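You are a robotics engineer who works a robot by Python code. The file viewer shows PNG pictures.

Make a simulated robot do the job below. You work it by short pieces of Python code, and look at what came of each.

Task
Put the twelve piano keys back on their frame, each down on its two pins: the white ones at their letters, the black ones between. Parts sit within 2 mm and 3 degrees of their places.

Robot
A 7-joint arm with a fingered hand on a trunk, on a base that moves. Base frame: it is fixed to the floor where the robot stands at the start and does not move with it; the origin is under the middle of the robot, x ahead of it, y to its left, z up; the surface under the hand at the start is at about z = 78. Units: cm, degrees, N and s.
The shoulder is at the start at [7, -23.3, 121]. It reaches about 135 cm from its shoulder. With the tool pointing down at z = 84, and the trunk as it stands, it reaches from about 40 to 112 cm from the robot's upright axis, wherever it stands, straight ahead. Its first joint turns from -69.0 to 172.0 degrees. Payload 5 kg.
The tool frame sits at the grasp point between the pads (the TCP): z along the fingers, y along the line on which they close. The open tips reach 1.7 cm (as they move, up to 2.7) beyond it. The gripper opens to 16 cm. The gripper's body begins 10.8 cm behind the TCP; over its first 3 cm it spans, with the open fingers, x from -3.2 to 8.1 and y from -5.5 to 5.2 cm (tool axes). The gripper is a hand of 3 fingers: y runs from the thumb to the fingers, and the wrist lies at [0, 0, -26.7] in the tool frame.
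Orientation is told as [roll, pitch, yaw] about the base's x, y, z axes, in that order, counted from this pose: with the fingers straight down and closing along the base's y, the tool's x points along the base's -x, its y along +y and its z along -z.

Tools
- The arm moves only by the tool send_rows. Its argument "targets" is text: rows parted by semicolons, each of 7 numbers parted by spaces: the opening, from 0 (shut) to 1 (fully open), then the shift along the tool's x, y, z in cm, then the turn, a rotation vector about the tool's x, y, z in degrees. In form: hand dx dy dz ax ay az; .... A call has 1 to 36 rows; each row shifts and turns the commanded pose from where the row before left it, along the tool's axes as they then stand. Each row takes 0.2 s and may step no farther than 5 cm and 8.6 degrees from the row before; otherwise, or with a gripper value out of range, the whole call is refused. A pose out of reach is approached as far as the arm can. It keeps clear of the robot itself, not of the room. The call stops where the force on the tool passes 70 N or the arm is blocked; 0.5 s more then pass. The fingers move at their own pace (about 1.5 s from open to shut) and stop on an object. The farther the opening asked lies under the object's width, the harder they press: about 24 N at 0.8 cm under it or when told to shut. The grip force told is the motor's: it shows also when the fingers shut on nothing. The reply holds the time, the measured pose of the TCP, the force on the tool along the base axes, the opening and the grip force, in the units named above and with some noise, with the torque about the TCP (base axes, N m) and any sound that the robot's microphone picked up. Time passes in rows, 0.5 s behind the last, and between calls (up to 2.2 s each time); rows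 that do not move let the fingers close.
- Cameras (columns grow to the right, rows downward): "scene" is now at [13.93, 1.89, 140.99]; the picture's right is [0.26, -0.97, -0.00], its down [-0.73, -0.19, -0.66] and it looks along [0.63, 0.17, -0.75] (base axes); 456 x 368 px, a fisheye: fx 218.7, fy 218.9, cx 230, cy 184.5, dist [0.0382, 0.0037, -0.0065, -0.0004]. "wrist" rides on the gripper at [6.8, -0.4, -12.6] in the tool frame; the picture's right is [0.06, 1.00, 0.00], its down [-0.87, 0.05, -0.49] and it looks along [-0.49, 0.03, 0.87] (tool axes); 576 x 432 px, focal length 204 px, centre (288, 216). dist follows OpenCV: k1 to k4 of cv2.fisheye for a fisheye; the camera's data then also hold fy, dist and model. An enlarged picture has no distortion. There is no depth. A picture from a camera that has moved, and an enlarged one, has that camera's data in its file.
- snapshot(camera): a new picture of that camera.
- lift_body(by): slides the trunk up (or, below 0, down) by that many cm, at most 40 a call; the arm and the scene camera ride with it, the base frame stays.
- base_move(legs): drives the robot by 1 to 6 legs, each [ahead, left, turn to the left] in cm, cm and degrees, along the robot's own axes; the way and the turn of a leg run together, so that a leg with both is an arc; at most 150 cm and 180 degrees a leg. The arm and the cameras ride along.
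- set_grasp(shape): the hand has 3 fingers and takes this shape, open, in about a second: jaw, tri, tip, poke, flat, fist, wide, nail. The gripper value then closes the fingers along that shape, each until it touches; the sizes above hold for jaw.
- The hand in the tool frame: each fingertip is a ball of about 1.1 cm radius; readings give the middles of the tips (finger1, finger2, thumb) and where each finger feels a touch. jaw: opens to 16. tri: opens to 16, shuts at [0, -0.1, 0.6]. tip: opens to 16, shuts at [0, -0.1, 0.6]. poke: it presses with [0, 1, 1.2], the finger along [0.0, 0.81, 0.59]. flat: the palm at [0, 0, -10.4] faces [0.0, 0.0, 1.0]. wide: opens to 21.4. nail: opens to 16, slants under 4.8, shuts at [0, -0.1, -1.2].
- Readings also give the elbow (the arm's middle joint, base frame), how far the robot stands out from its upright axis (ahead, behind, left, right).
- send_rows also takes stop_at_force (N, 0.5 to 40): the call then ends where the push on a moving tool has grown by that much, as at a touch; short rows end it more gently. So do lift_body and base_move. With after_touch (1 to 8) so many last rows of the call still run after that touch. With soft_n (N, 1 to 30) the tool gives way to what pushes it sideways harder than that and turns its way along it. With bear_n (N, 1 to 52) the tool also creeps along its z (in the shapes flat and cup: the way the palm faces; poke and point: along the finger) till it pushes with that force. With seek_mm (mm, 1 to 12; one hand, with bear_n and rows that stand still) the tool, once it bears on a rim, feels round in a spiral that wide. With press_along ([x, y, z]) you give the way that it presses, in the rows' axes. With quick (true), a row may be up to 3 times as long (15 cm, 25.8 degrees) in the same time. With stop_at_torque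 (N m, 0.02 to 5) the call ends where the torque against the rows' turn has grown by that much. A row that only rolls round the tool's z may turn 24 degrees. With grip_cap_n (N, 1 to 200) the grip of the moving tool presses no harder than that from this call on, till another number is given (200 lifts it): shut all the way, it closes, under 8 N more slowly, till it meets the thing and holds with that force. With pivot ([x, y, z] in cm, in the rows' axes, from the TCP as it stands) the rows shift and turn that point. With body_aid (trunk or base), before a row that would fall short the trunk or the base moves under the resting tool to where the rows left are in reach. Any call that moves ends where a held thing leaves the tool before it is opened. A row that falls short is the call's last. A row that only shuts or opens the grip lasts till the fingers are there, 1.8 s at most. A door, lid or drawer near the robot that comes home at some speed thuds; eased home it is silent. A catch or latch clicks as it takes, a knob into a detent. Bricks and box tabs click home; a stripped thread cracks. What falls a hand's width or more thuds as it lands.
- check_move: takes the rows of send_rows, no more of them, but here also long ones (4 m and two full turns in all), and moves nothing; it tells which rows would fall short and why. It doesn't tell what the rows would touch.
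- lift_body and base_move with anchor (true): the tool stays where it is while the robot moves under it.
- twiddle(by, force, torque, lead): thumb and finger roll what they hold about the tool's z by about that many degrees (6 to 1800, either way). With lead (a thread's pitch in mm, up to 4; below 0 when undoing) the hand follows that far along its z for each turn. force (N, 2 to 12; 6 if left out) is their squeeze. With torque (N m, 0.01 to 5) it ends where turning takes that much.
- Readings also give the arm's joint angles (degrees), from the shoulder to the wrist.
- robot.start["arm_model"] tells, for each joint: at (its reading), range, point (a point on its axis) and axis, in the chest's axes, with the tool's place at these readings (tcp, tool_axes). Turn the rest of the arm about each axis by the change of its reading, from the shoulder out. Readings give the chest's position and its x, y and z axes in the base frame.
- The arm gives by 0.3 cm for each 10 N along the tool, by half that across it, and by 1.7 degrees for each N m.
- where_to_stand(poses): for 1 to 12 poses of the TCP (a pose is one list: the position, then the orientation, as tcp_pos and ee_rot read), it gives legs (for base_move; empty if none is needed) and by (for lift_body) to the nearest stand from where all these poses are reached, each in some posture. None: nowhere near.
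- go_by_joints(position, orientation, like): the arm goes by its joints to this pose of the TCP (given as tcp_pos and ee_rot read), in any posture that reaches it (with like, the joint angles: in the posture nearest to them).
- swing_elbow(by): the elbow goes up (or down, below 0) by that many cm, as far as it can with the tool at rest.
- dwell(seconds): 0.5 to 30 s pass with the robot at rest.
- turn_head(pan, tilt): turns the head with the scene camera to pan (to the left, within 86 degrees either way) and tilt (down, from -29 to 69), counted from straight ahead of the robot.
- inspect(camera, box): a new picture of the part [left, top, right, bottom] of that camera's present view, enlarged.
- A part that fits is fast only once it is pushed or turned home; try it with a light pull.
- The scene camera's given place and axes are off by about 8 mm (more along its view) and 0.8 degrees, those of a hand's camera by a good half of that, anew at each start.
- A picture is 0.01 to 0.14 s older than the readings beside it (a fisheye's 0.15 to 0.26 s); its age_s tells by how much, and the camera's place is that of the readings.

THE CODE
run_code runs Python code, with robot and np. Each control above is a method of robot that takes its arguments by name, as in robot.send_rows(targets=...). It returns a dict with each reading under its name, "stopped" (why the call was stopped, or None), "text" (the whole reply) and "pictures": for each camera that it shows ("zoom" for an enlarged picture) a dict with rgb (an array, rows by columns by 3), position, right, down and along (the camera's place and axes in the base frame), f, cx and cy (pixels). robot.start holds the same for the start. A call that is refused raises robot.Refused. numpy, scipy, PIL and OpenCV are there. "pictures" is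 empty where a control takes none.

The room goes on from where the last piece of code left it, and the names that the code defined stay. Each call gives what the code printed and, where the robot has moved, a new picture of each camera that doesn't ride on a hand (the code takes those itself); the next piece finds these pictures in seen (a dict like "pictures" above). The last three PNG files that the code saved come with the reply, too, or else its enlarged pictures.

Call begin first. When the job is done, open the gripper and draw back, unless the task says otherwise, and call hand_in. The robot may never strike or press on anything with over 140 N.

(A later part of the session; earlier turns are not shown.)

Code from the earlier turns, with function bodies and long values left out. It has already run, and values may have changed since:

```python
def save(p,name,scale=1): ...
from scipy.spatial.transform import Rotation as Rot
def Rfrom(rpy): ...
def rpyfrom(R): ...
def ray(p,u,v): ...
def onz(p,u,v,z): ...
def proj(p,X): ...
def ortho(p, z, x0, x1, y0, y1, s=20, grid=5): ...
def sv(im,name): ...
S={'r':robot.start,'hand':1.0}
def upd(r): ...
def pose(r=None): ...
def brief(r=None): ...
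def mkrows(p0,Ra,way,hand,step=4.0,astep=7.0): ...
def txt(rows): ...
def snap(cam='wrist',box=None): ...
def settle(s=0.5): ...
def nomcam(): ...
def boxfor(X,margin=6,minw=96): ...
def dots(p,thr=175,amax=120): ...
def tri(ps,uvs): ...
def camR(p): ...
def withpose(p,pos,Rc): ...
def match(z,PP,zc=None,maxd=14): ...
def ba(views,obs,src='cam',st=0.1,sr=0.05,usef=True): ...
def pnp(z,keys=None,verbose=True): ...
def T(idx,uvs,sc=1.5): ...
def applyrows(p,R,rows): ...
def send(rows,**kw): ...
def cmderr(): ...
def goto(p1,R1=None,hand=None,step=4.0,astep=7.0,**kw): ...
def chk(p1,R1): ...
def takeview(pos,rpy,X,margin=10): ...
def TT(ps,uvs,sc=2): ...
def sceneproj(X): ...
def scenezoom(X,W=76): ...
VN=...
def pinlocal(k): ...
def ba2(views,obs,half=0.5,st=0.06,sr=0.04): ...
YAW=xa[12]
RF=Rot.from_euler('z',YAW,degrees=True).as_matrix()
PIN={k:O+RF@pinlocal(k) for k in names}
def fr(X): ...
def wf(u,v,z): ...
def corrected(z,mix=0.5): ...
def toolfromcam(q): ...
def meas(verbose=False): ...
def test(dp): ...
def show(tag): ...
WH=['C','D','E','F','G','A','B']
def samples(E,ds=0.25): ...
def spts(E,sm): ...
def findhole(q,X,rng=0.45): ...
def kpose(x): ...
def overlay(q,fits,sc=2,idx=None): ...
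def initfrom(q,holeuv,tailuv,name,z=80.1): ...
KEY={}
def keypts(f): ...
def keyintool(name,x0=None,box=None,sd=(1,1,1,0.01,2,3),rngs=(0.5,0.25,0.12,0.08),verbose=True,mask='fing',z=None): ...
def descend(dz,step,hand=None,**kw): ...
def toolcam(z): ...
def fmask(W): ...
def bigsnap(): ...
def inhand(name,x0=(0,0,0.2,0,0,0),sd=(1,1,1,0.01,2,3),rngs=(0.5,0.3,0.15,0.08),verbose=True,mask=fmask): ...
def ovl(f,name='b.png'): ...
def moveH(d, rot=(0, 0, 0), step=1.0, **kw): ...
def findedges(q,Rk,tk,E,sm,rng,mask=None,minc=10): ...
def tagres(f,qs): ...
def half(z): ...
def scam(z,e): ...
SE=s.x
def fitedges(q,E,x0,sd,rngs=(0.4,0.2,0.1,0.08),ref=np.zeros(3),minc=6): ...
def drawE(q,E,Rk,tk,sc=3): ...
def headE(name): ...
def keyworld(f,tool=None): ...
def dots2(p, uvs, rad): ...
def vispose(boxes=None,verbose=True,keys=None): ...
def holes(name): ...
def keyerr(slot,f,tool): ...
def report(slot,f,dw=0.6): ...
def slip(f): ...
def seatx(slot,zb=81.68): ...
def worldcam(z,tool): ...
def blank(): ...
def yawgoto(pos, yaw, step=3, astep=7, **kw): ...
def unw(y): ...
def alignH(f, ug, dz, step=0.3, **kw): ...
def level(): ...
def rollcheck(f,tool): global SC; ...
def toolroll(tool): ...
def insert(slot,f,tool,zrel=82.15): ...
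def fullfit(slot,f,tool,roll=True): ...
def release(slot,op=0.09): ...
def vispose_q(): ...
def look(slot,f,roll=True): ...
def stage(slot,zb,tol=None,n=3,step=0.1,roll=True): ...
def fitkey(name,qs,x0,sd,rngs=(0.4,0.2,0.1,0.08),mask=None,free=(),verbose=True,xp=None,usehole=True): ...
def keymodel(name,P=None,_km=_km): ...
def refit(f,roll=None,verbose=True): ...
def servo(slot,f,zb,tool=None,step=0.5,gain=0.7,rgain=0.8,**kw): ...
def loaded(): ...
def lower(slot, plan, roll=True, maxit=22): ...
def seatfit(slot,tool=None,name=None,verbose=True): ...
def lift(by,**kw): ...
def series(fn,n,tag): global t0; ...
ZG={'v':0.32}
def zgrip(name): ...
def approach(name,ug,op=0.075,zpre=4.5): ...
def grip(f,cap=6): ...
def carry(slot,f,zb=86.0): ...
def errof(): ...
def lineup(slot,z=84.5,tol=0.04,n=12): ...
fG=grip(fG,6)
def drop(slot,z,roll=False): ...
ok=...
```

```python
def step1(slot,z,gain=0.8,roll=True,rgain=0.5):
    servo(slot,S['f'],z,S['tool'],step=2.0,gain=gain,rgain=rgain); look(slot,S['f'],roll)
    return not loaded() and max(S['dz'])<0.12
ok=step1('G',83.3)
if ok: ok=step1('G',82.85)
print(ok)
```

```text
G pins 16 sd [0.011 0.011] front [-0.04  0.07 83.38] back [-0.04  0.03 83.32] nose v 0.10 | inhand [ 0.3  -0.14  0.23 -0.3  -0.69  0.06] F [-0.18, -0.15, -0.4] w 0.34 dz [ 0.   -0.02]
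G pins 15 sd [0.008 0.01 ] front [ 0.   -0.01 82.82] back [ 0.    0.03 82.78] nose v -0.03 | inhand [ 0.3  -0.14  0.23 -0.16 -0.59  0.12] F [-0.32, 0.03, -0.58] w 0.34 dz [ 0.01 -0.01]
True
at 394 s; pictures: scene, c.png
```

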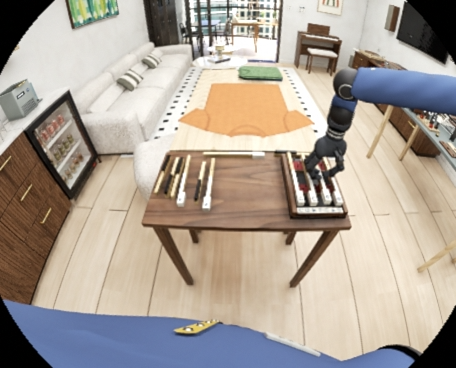

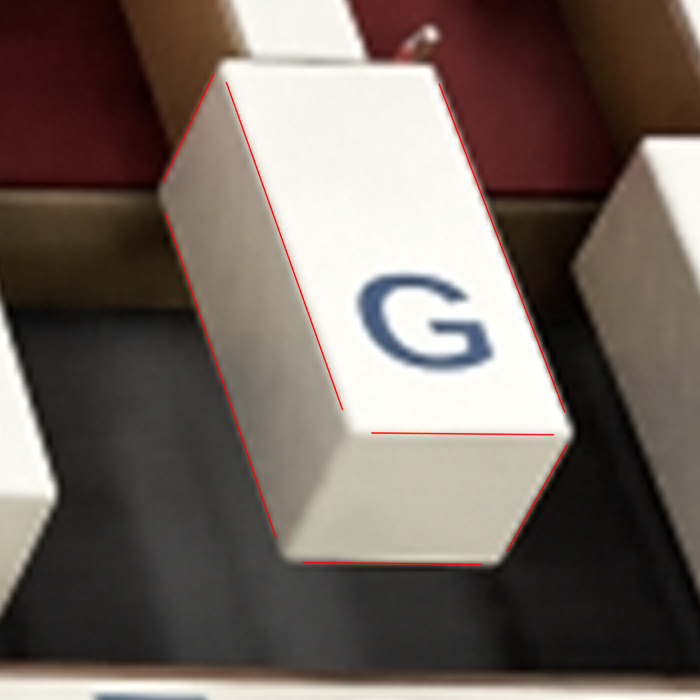

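```python
ok=step1('G',82.15,roll=False); a,b,hd=S['err']; assert ok and a[2]<82.35
f=release('G')
goto(S['cmd'][0]+[0,0,6],step=2); send([[0.6,0,0,0,0,0,0]])
zD=takeview([82,17,96],[0,0,13],np.array([[79,33,80],[87,5,80],[83,33,80],[83,4,80]]),10); save(zD,'c.png',2)
```

```text
G pins 15 sd [0.007 0.009] front [-0.03 -0.07 82.04] back [-0.03 -0.07 82.05] nose v -0.07 | inhand [ 0.3  -0.17  0.21 -0.16 -0.85 -0.04] F [0.06, -0.02, -0.64] w 0.36 dz [-0.04  0.01]
released 1.41 None [0.08, -0.02, -0.07]
seat G front [-0.03  0.01 81.78] back [-0.03  0.03 81.74] {'headL': (17, -0.0), 'ivL': (37, 0.0), 'woodL': (36, 0.1), 'headR': (17, 0.1), 'ivR': (37, 0.3), 'woodR': (36, 0.3), 'seam': (7, 0.0), 'tail': (7, -0.0)}
[82, 17, 96] [0, 0, 13] -> (array([-0.06, -0.17,  0.13]), array([-0.14,  0.17,  0.  ])) camT [  6.85  -0.33 -12.42] [183, 74, 413, 246] [115.7, -1.0, -115.6, 77.9, -70.0, 30.2, 65.5]
at 406 s; pictures: scene, a.png, b.png, c.png
```

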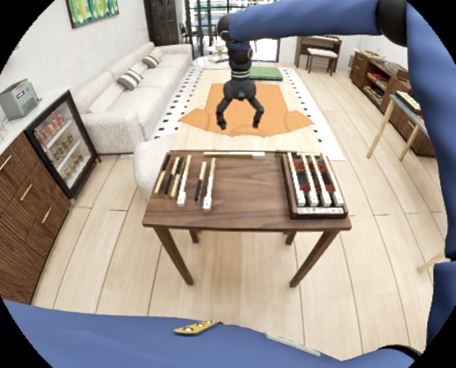

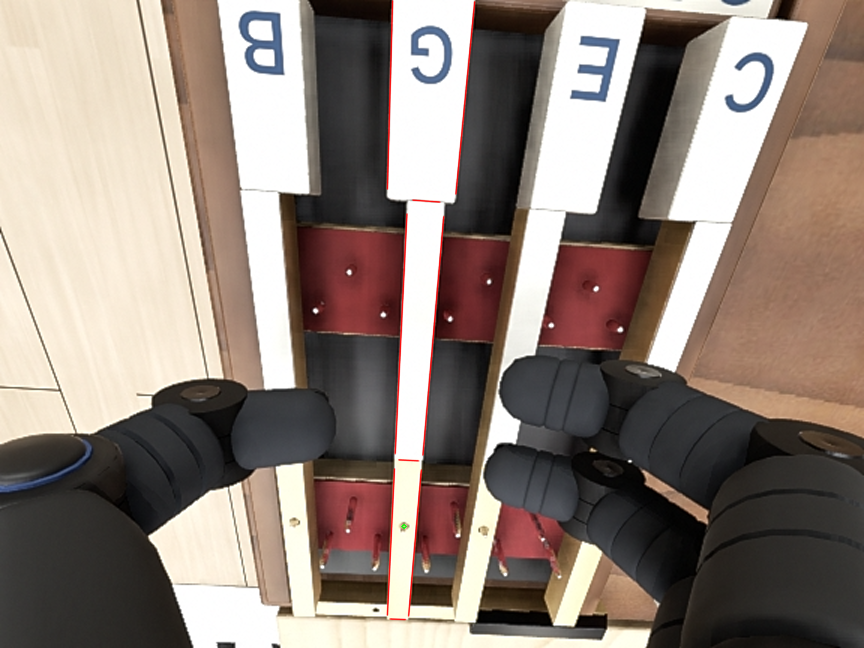

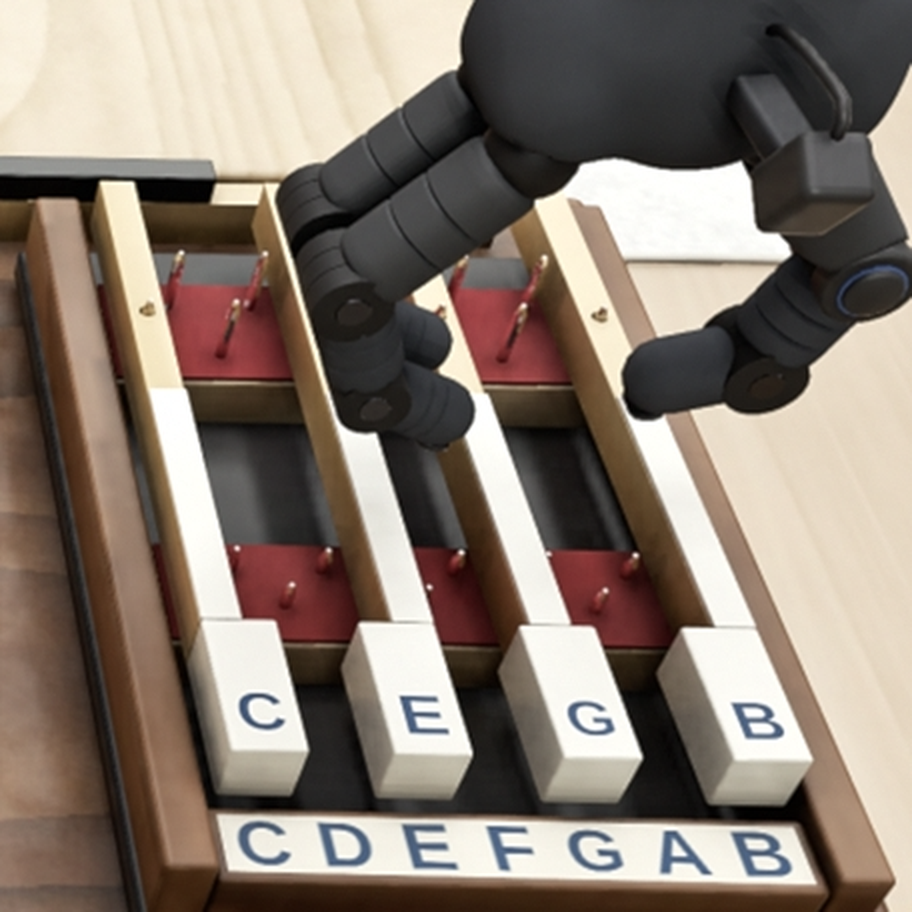

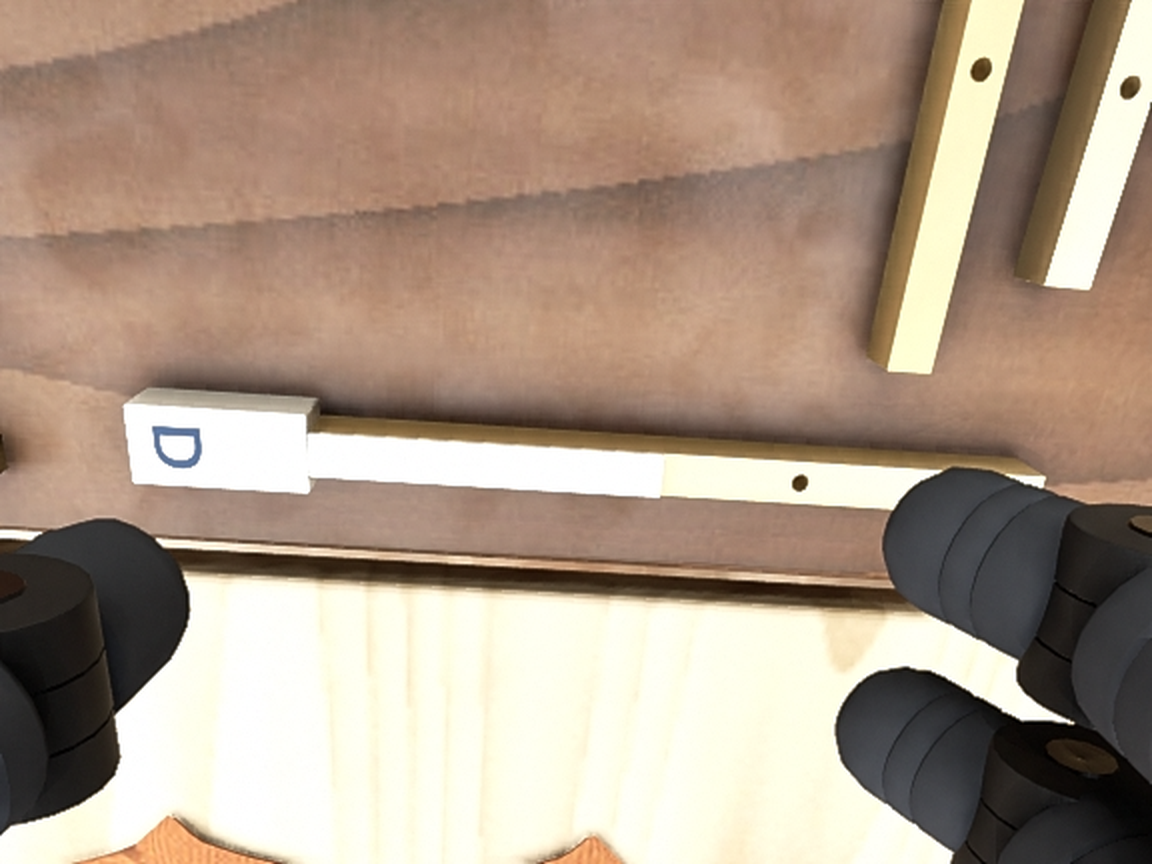

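```python
qD=corrected(zD)
KEY['D']=fitkey('D',[qD],initfrom(qD,(800,483),(1040,495),'D'),[1,1,0.01,0.01,0.01,3])
zD2=takeview([92,15,96],[0,0,13],np.array([[84,30,78],[87,4,78],[100,30,78],[102,4,78]]),10); save(zD2,'a.png',2)
```

```text
D [ 83.873  17.866  80.104  -0.     -0.    102.924] sd [0.007 0.007 0.009 0.01  0.035] {} hole [[-0.0, -0.1]] {'headL': (18, 0.3), 'ivL': (37, 0.6), 'woodL': (33, 0.0), 'headR': (18, 0.2), 'ivR': (37, 0.2), 'woodR': (25, 0.0), 'seam': (3, -0.1), 'ivend': (7, 0.0), 'front': (15, -0.1), 'tail': (2, 0.2)}
[92, 15, 96] [0, 0, 13] -> (array([-0.18, -0.07,  0.13]), array([-0.02,  0.1 ,  0.  ])) camT [  6.69  -0.47 -12.55] [196, 69, 418, 236] [113.7, -6.3, -123.2, 59.5, -70.6, 37.9, 52.4]
at 407 s; pictures: scene, a.png
```

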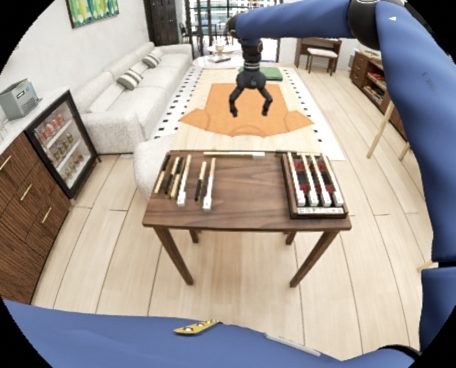

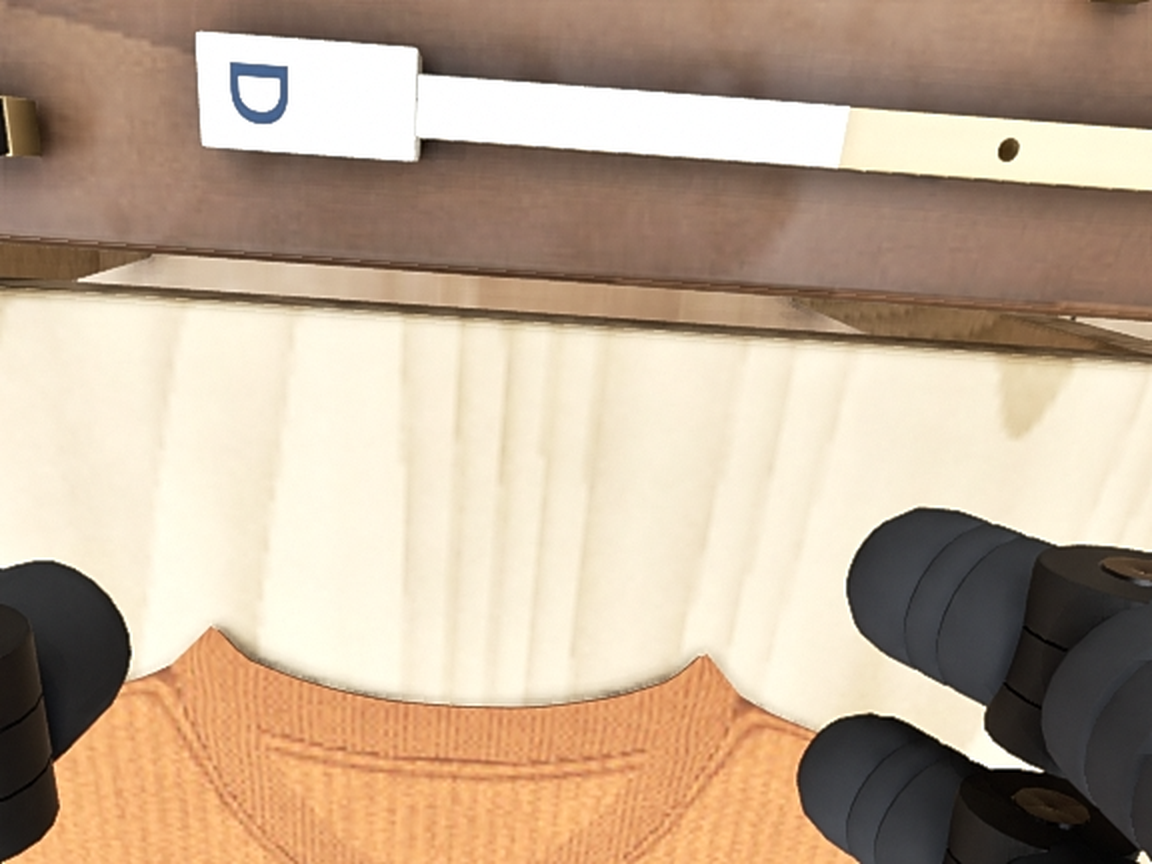

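```python
qD2=corrected(zD2)
X1_,e=TT([qD,qD2],[(172,816),(213,627)]); X2_,e2=TT([qD,qD2],[(593,836),(706,655)]); print(X1_,e,X2_,e2)
assert max(X1_[2],X2_[2])<79.3
ZG['v']=0.36
fD=approach('D',11.3)
SC=snap('scene'); zs=scenezoom(pose()[0],50); save(zs,'c.png',1.5)
```

```text
[100.39   8.96  78.3 ] [0.8 1. ] [96.88 23.92 78.41] [0.2 0.3]
D [ 0.133  0.025 -4.301  0.     0.025  0.118] sd [0.009 0.007 0.033 0.19  0.035] {} hole [[0.0, 0.0]] {'headL': (18, 0.1), 'ivL': (37, 0.1), 'woodL': (40, 0.0), 'headR': (18, 0.3), 'ivR': (37, 0.3), 'woodR': (40, 0.2), 'seam': (7, 0.0), 'ivend': (7, 0.1), 'tail': (7, 0.1)}
  grip point [-0.106  0.081 -0.038] yaw 0.09 touch None F [-0.33, -0.13, 0.1] w 1.24 [0.0, 0.0, 102.8]
[ 0.094 -0.083  0.322 -0.     0.002  0.086] {'headL': (13, 0.1), 'ivL': (8, 0.0), 'woodL': (39, 0.1), 'headR': (12, 0.1), 'ivR': (8, -0.1), 'woodR': (39, -0.2), 'seam': (7, 0.0), 'tail': (7, 0.1)}
at 419 s; pictures: scene, a.png, b.png, c.png
```

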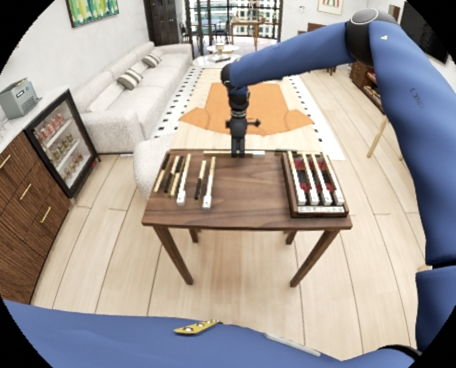

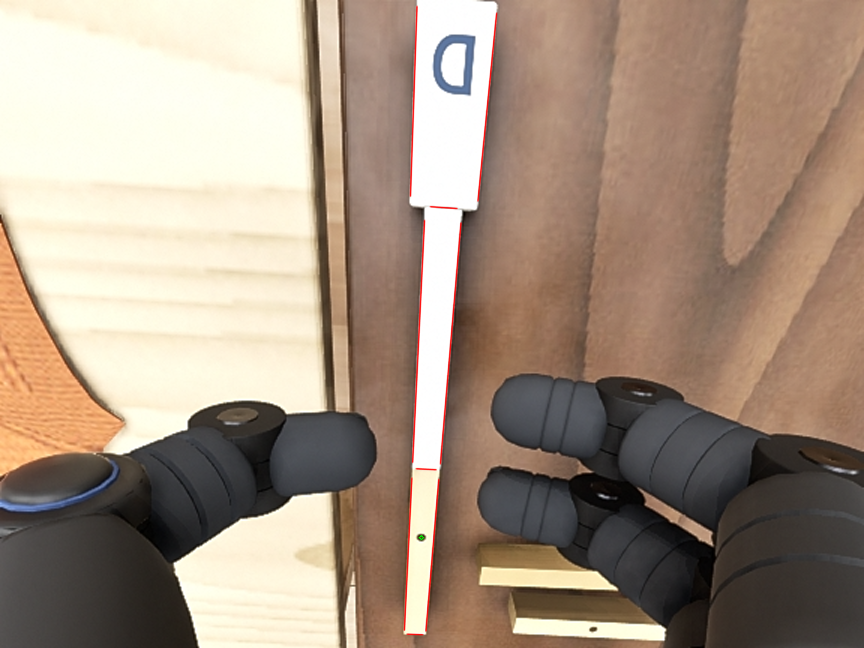

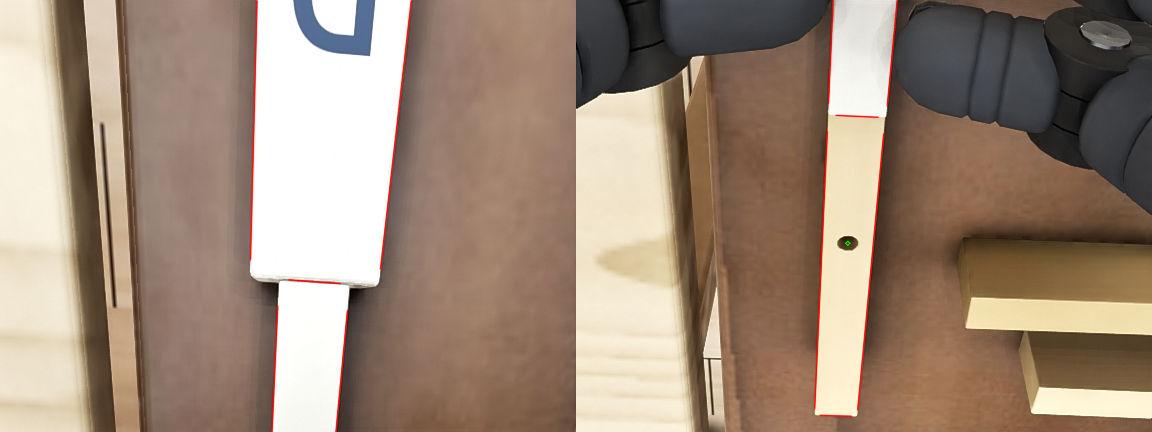

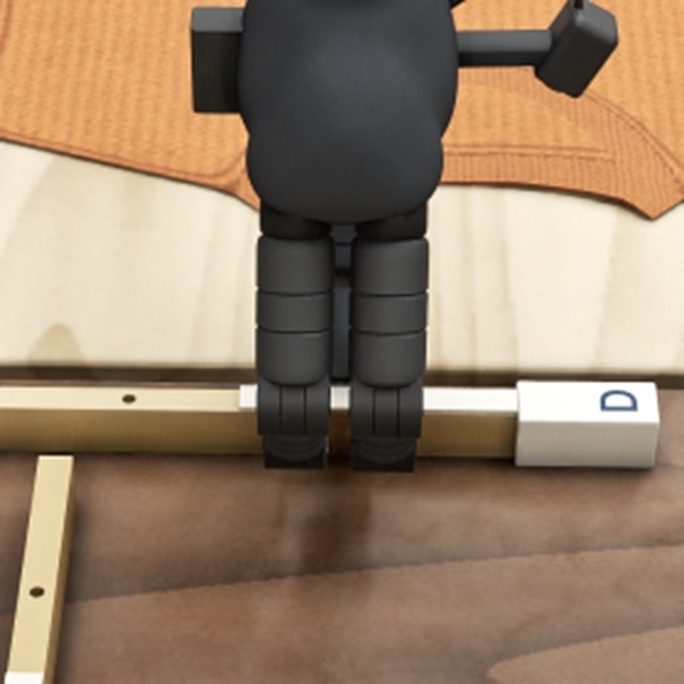

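```python
fD=grip(fD,6)
carry('D',fD); print(lineup('D')); ovl(S['f']); print(S['f']['eb']); save(S['vis']['raw'][0],'a.png',1.5)
```

```text
closed w 0.49 g 5.7 touch [[1.5, 0.55, -0.19], [-1.67, 0.5, -0.22], [0.11, -0.71, -0.17]] [0.0, 0.03, 0.67]
D [ 0.09  -0.167  0.317  0.     0.267  0.095] sd [0.003 0.002 0.012 0.071 0.014] {} hole [[0.0, 0.1]] {'headL': (13, 0.2), 'ivL': (8, -0.0), 'woodL': (39, 0.1), 'headR': (12, 0.1), 'ivR': (8, 0.1), 'woodR': (39, -0.2), 'seam': (7, 0.0), 'tail': (7, 0.2)}
  lifted 0.46 [-0.33, -0.07, -0.61]
D pins 12 sd [0.01  0.012] front [ 0.16 -0.04 86.31] back [ 0.16 -0.09 85.89] nose v -0.01 | inhand [ 0.1  -0.13  0.34 -3.27  2.02  0.12] F [0.26, 0.0, -0.6] w 0.45 dz [ 0.15 -0.2 ]
  roll jump 2.7653829312574536
D pins 12 sd [0.015 0.012] front [-0.03 -0.06 84.35] back [-0.04 -0.07 84.55] nose v -0.06 | inhand [ 0.1  -0.18  0.28 -3.27  1.21  0.29] F [0.22, -0.3, -0.48] w 0.4 dz [-0.12  0.05]
  roll jump 2.812956362709189
D pins 10 sd [0.018 0.012] front [ 0.03 -0.06 84.37] back [ 0.03  0.01 84.53] nose v -0.12 | inhand [ 0.1  -0.17  0.24 -3.27  0.83  0.25] F [-0.14, 0.2, -0.48] w 0.4 dz [-0.07  0.  ]
D pins 12 sd [0.012 0.013] front [-0.04 -0.06 84.51] back [-0.04 -0.06 84.48] nose v -0.06 | inhand [ 0.1  -0.18  0.28 -3.27  1.14  0.26] F [0.4, -0.25, -0.78] w 0.4 dz [0.06 0.  ]
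D pins 12 sd [0.012 0.012] front [-0.03  0.17 84.51] back [-0.03  0.15 84.52] nose v 0.18 | inhand [ 0.1  -0.18  0.25 -3.27  0.9   0.26] F [0.11, -0.12, -0.23] w 0.4 dz [-0.05  0.  ]
D pins 12 sd [0.01  0.012] front [ 0.08  0.02 84.55] back [ 0.08  0.02 84.52] nose v 0.02 | inhand [ 0.1  -0.17  0.25 -3.27  0.99  0.27] F [-0.34, 0.15, -0.21] w 0.42 dz [ 0.01 -0.  ]
D pins 12 sd [0.01  0.013] front [ 0.05 -0.02 84.52] back [ 0.05 -0.03 84.46] nose v -0.01 | inhand [ 0.1  -0.17  0.27 -3.27  1.1   0.27] F [-0.05, 0.07, -0.12] w 0.42 dz [ 0.02 -0.  ]
True
{'headL': (3, 0.1), 'ivL': (8, -0.3), 'woodL': (28, 0.3), 'headR': (12, 0.4), 'ivR': (8, 0.8), 'woodR': (28, -0.2), 'seam': (7, 0.0)}
at 438 s; pictures: scene, c.png, b.png, a.png
```

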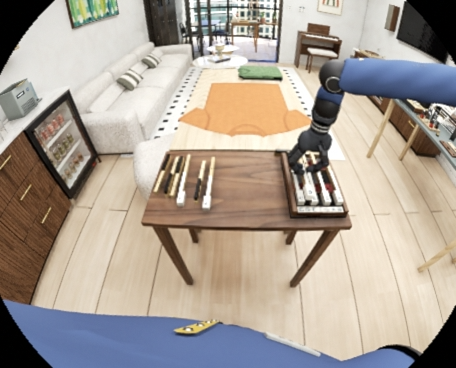

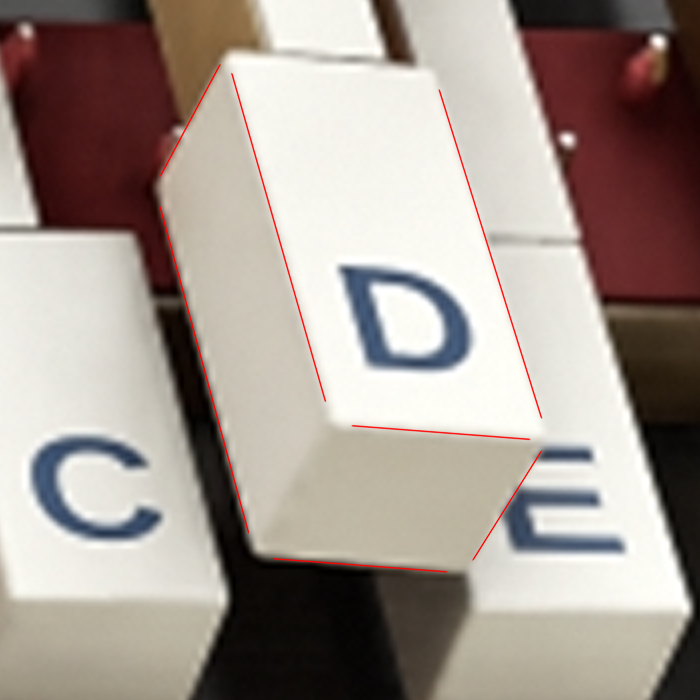

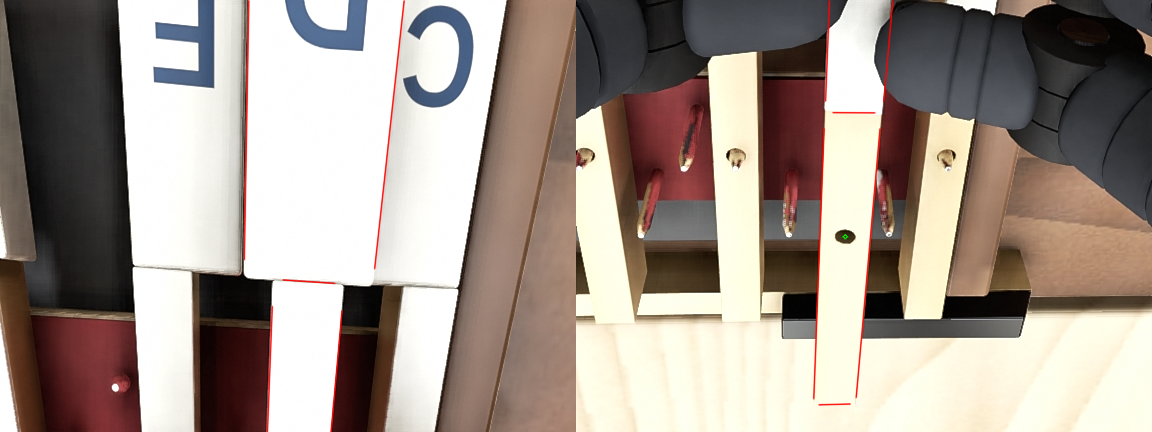

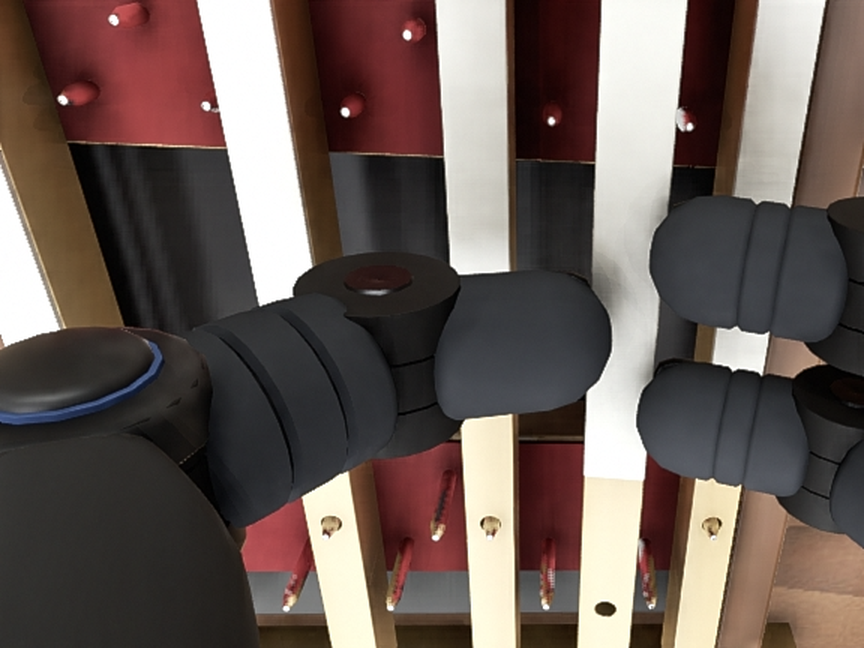

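```python
def edgescore(q,E,Rk,tk):
    sm=[(j,t) for j in range(len(E)) for t in np.linspace(0,1,14)]
    uv,n2,ok=findedges(q,Rk,tk,E,sm,0.08,None,6); r=((proj(q,spts(E,sm)@Rk.T+tk)-uv)*n2).sum(1)
    return float((ok*np.exp(-(r/0.5)**2)).mean())
ROFF=np.array([0.55,-0.15,-0.7])
def rollcheck(f,tool):
    name=f['name']; Rk,tk=keyworld(f,tool); ref=np.array([0,0,2.2])
    global SC
    SC=snap('scene'); zz=scenezoom(Rk@np.array([2,0,1.])+tk,40); q=scam(zz,SE)
    e=Rot.from_matrix(Rk).as_euler('xyz',degrees=True); E=headE(name) if name in WH else blackE(); best=None
    for r0 in (e[0],e[0]-4,e[0]+4):
        x0=[*(Rk@ref+tk+ROFF),r0,e[1]-0.6,e[2]+0.25]
        y,(Rk2,tk2),sd,mad=fitedges(q,E,x0,np.array([.3,.3,.3,10,.2,.2]),ref=ref,rngs=(0.3,0.2,0.12,0.08)); sc=edgescore(q,E,Rk2,tk2)
        if best is None or sc>best[0]: best=(sc,y,Rk2,tk2,x0)
    sc,y,Rk2,tk2,x0=best; S['rollscore']=sc; print('roll check',np.round(y-x0,2),'roll',round(y[3],2),'score',round(sc,2))
    im=drawE(q,E,Rk2,tk2,4); c=(proj(q,Rk2@np.array([2,0,1.])+tk2)*4).astype(int); sv(im[max(c[1]-350,0):c[1]+350,max(c[0]-350,0):c[0]+350],'c.png'); return y[3]
import io,contextlib
def look(slot,f,roll=True):
    r=settle(0.8); tool=vispose(verbose=False); ro=None; sc=0
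    a0,b0=keyerr(slot,f,tool)
    if roll:
        with contextlib.redirect_stdout(io.StringIO()): ro=rollcheck(f,tool)-toolroll(tool)
        sc=S['rollscore']
        if sc<0.5: print('  poor roll fit',round(ro,2),round(sc,2)); ro=None
    g=refit(f,ro,verbose=False); a,b=keyerr(slot,g,tool)
    Rk,tk=keyworld(g,tool); hd=fr(Rk@np.array([0,0,0.])+tk)[1]-VN[slot]
    print(slot,'pins',len(S['vis']['used']),'sd',np.round(S['vis']['sd'][:2],3),'front',np.round(a,2),'back',np.round(b,2),'nose %.2f'%hd,'| inhand',np.round(g['x'],2),'wroll %.1f (%.2f)'%(g['x'][3]+toolroll(tool),sc),'F',r['mean force'],'w',r['width'],'dz',np.round([a[2]-a0[2],b[2]-b0[2]],2))
    S['tool']=tool; S['f']=g; S['dz']=(a[2]-a0[2],b[2]-b0[2]); S['err']=(a,b,hd); S['F']=np.array(r['mean force'])
    return tool,g
look('D',S['f']); servo('D',S['f'],84.8,S['tool'],step=0.3,gain=1,rgain=1); look('D',S['f']); print(lineup('D')); look('D',S['f']); ovl(S['f'])
```

```text
D pins 12 sd [0.01  0.015] front [ 0.06  0.21 84.51] back [ 0.06  0.2  84.48] nose 0.22 | inhand [ 0.1  -0.17  0.25  3.14  0.98  0.24] wroll 6.2 (0.86) F [-0.14, 0.13, -0.31] w 0.42 dz [-0.01  0.01]
D pins 12 sd [0.01  0.012] front [-0.08  0.07 84.83] back [-0.08  0.03 84.96] nose 0.10 | inhand [ 0.1  -0.14  0.23  1.39  0.41  0.1 ] wroll -1.7 (0.78) F [-0.13, 0.05, -0.55] w 0.34 dz [-0.07  0.05]
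D pins 11 sd [0.01  0.013] front [ 0.01 -0.07 84.48] back [ 0.01 -0.03 84.46] nose -0.10 | inhand [ 0.1  -0.14  0.23  1.3   0.45  0.1 ] wroll -0.1 (0.77) F [-0.16, -0.02, -0.47] w 0.34 dz [0.01 0.  ]
D pins 11 sd [0.011 0.014] front [-0.02  0.01 84.42] back [-0.02  0.04 84.41] nose -0.02 | inhand [ 0.1  -0.14  0.24  1.12  0.47  0.1 ] wroll -0.2 (0.77) F [0.02, 0.01, -0.21] w 0.34 dz [ 0. -0.]
D pins 12 sd [0.016 0.012] front [ 0.04  0.07 84.51] back [ 0.04  0.01 84.49] nose 0.11 | inhand [ 0.1  -0.14  0.25  1.12  0.57  0.1 ] wroll 0.3 (0.00) F [-0.07, -0.01, -0.32] w 0.34 dz [0.02 0.  ]
D pins 12 sd [0.01  0.012] front [ 0.01 -0.04 84.45] back [ 0.01 -0.   84.52] nose -0.07 | inhand [ 0.1  -0.14  0.24  1.12  0.46  0.1 ] wroll -0.1 (0.00) F [0.07, 0.08, -0.61] w 0.34 dz [-0.02  0.  ]
D pins 10 sd [0.01  0.012] front [-0.09  0.04 84.5 ] back [-0.09  0.08 84.45] nose 0.02 | inhand [ 0.1  -0.14  0.24  1.12  0.48  0.09] wroll -0.1 (0.00) F [-0.09, -0.01, -0.76] w 0.34 dz [0.01 0.  ]
D pins 10 sd [0.011 0.013] front [-0.02 -0.08 84.52] back [-0.02 -0.11 84.56] nose -0.06 | inhand [ 0.1  -0.14  0.22  1.12  0.34  0.09] wroll 0.1 (0.00) F [-0.07, 0.14, -0.44] w 0.34 dz [-0.03  0.  ]
D pins 12 sd [0.011 0.012] front [ 0.04  0.   84.49] back [ 0.04 -0.02 84.53] nose 0.02 | inhand [ 0.1  -0.14  0.22  1.12  0.35  0.09] wroll 0.2 (0.00) F [-0.07, 0.31, -0.24] w 0.34 dz [ 0. -0.]
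True
D pins 12 sd [0.01  0.012] front [ 0.04  0.   84.49] back [ 0.04 -0.03 84.52] nose 0.02 | inhand [ 0.1  -0.14  0.23  1.15  0.36  0.09] wroll 0.2 (0.79) F [0.11, 0.01, -0.27] w 0.34 dz [0. 0.]
at 450 s; pictures: scene, c.png, b.png
```

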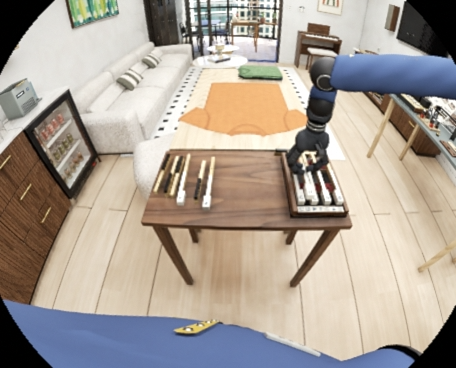

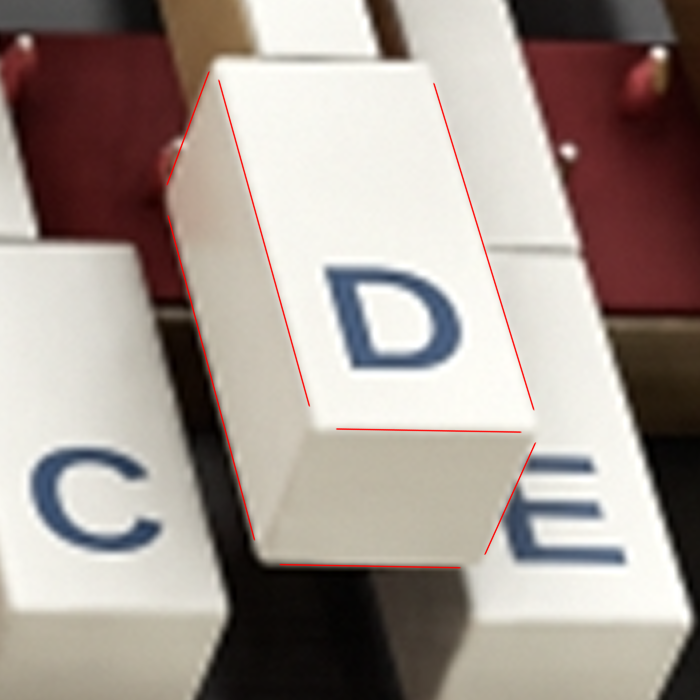

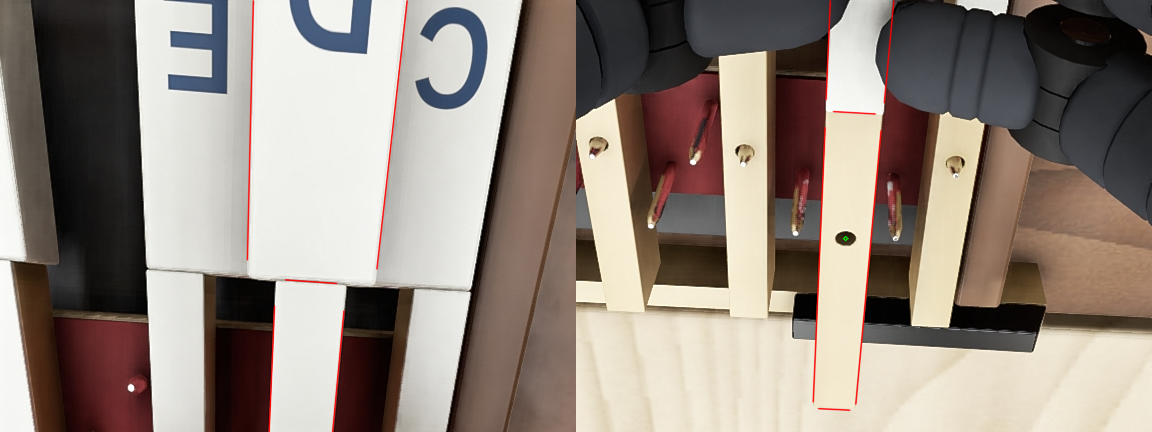

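```python
def drop(slot,z,roll=True):
    a,b,hd=S['err']; lift(z-(a[2]+b[2])/2); look(slot,S['f'],roll)
    return not loaded() and max(S['dz'])<0.12 and abs((S['err'][0][2]+S['err'][1][2])/2-z)<0.2
ok=drop('D',83.55); print(ok); ovl(S['f'])
```

```text
D pins 11 sd [0.011 0.013] front [ 0.05  0.02 83.54] back [ 0.05 -0.01 83.57] nose 0.04 | inhand [ 0.09 -0.13  0.25  1.62  0.36  0.13] wroll 0.6 (0.60) F [-1.31, -0.17, 0.07] w 0.34 dz [0.03 0.03]
False
at 451 s; pictures: scene, c.png, b.png
```

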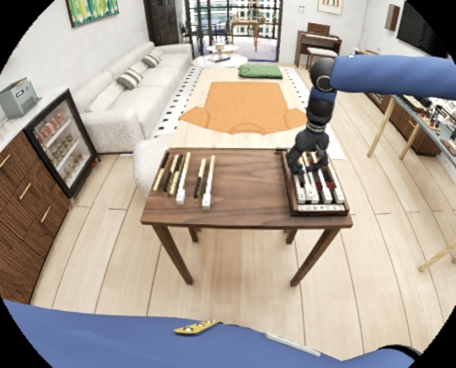

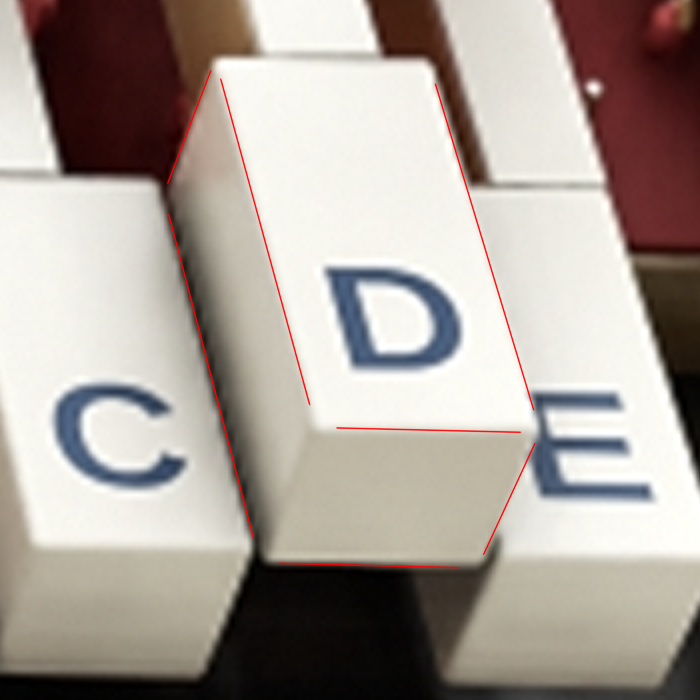

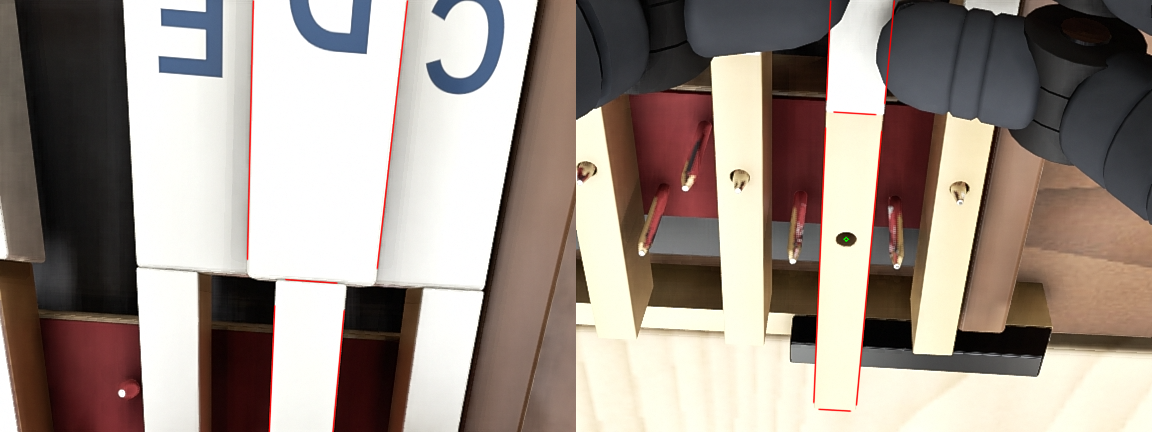

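```python
ok=step1('D',82.9,roll=False); print(ok)
if not ok or errof()>0.08: ok=step1('D',82.9,roll=False)
assert max(S['dz'])<0.12 and errof()<0.12
ok=drop('D',82.18,roll=False); a,b,hd=S['err']; print(ok); assert max(a[2],b[2])<82.35
f=release('D',0.075)
```

```text
D pins 12 sd [0.009 0.012] front [-0.06  0.01 82.82] back [-0.06 -0.   82.85] nose 0.02 | inhand [ 0.1  -0.12  0.28  1.62  0.39  0.14] wroll 0.2 (0.00) F [0.68, 0.2, -0.49] w 0.34 dz [0.03 0.02]
True
D pins 11 sd [0.008 0.014] front [ 0.03  0.01 82.16] back [ 0.03 -0.02 82.33] nose 0.02 | inhand [ 0.1  -0.12  0.27  1.62 -0.37  0.09] wroll 0.1 (0.00) F [0.13, 0.25, -0.53] w 0.39 dz [-0.05  0.1 ]
True
released 1.0 None [-0.02, -0.16, -0.11]
seat D front [ 0.04  0.06 81.67] back [ 0.04  0.04 81.69] {'headL': (17, -0.2), 'ivL': (37, 0.1), 'woodL': (40, 0.1), 'headR': (17, -0.0), 'ivR': (37, 0.3), 'woodR': (40, 0.3), 'seam': (7, -0.0), 'ivend': (7, 0.2), 'tail': (7, -0.0)}
at 459 s; pictures: scene, a.png, b.png
```

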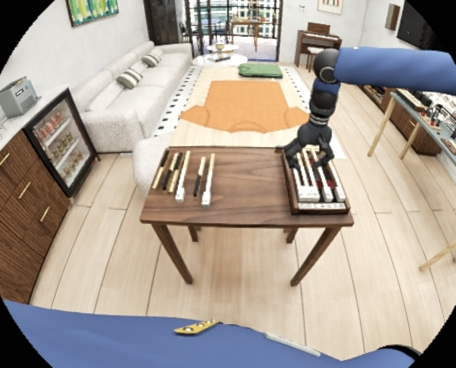

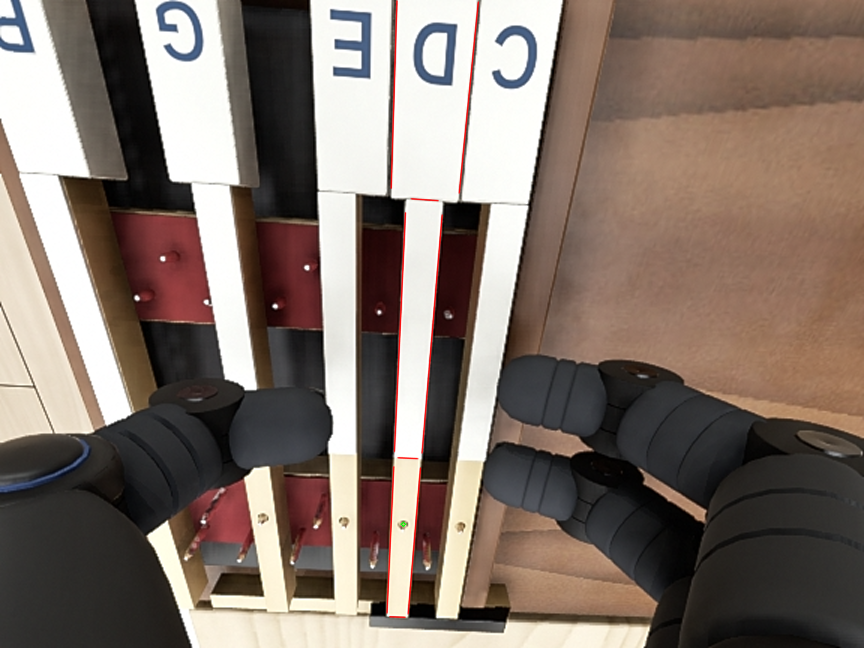

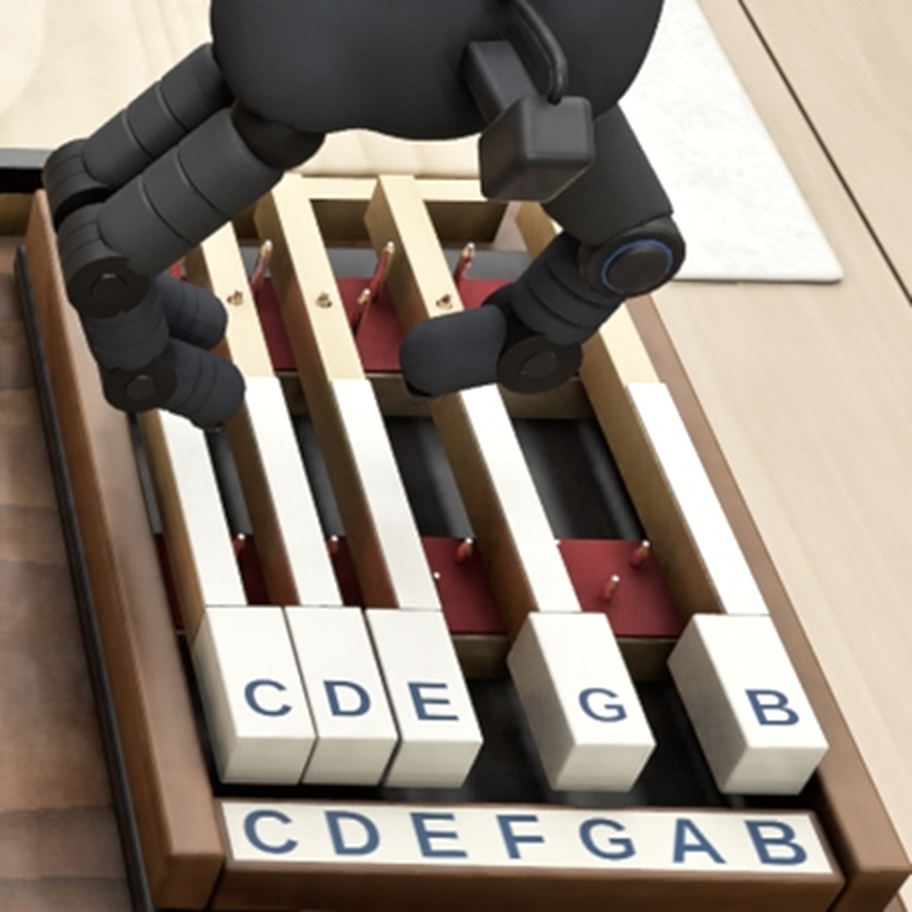

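```python
def retrunk():
    d=S['r']['trunk travel left (down, up)'][1]-34.0
    if abs(d)>0.5: lift(d); settle()
retrunk(); print(S['r']['trunk travel left (down, up)'],S['cmd'][0],cmderr())
send([[0.35,0,0,0,0,0,0]])
k=KEY['K1']; Xk=keypts(k); bv=[]
def kw_(u,v,z,k=k): return k['R']@np.array([u,v,0])+k['t']*[1,1,0]+[0,0,z]
goto([70,5,93],Rfrom([0,0,12]),step=3)
for (u,v,z) in [(9,0,86),(2,0,86),(7,-6,87),(7,6,87)]:
    bv.append(takeview(np.round(kw_(u,v,z),2),[0,0,12],Xk,8))
save(bv[0],'a.png',2);save(bv[1],'b.png',2);save(bv[2],'c.png',2)
```

```text
[-60.0, 34.0] [72.19290928 -9.46227781 91.0406143 ] (array([-0.14,  0.  ,  0.01]), array([-0.17, -0.14, -0.26]))
[64.13 27.38 86.  ] [0, 0, 12] -> (array([ 0.06,  0.28, -0.14]), array([ 0.08,  0.12, -0.2 ])) camT [  6.68  -0.42 -12.47] [137, 42, 446, 274] [106.8, -6.9, -108.4, 92.7, -68.9, 15.5, 88.0]
[57.28 25.92 86.  ] [0, 0, 12] -> (array([ 0.07,  0.37, -0.05]), array([ 0.08,  0.12, -0.2 ])) camT [  6.68  -0.61 -12.58] [173, 142, 398, 311] [106.8, -5.6, -106.0, 102.3, -69.4, 12.5, 96.0]
[63.42 21.1  87.  ] [0, 0, 12] -> (array([0.2 , 0.19, 0.01]), array([-0.02,  0.1 , -0.2 ])) camT [  6.71  -0.57 -12.65] [216, 80, 483, 281] [107.7, -0.5, -108.2, 100.2, -69.0, 14.1, 88.7]
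[60.92 32.83 87.  ] [0, 0, 12] -> (array([ 0.18, -0.17, -0.07]), array([-0.12,  0.08, -0.2 ])) camT [  6.73  -0.56 -12.68] [89, 71, 365, 278] [107.4, -11.7, -106.7, 90.7, -69.6, 16.6, 91.1]
at 470 s; pictures: scene, a.png, b.png, c.png
```

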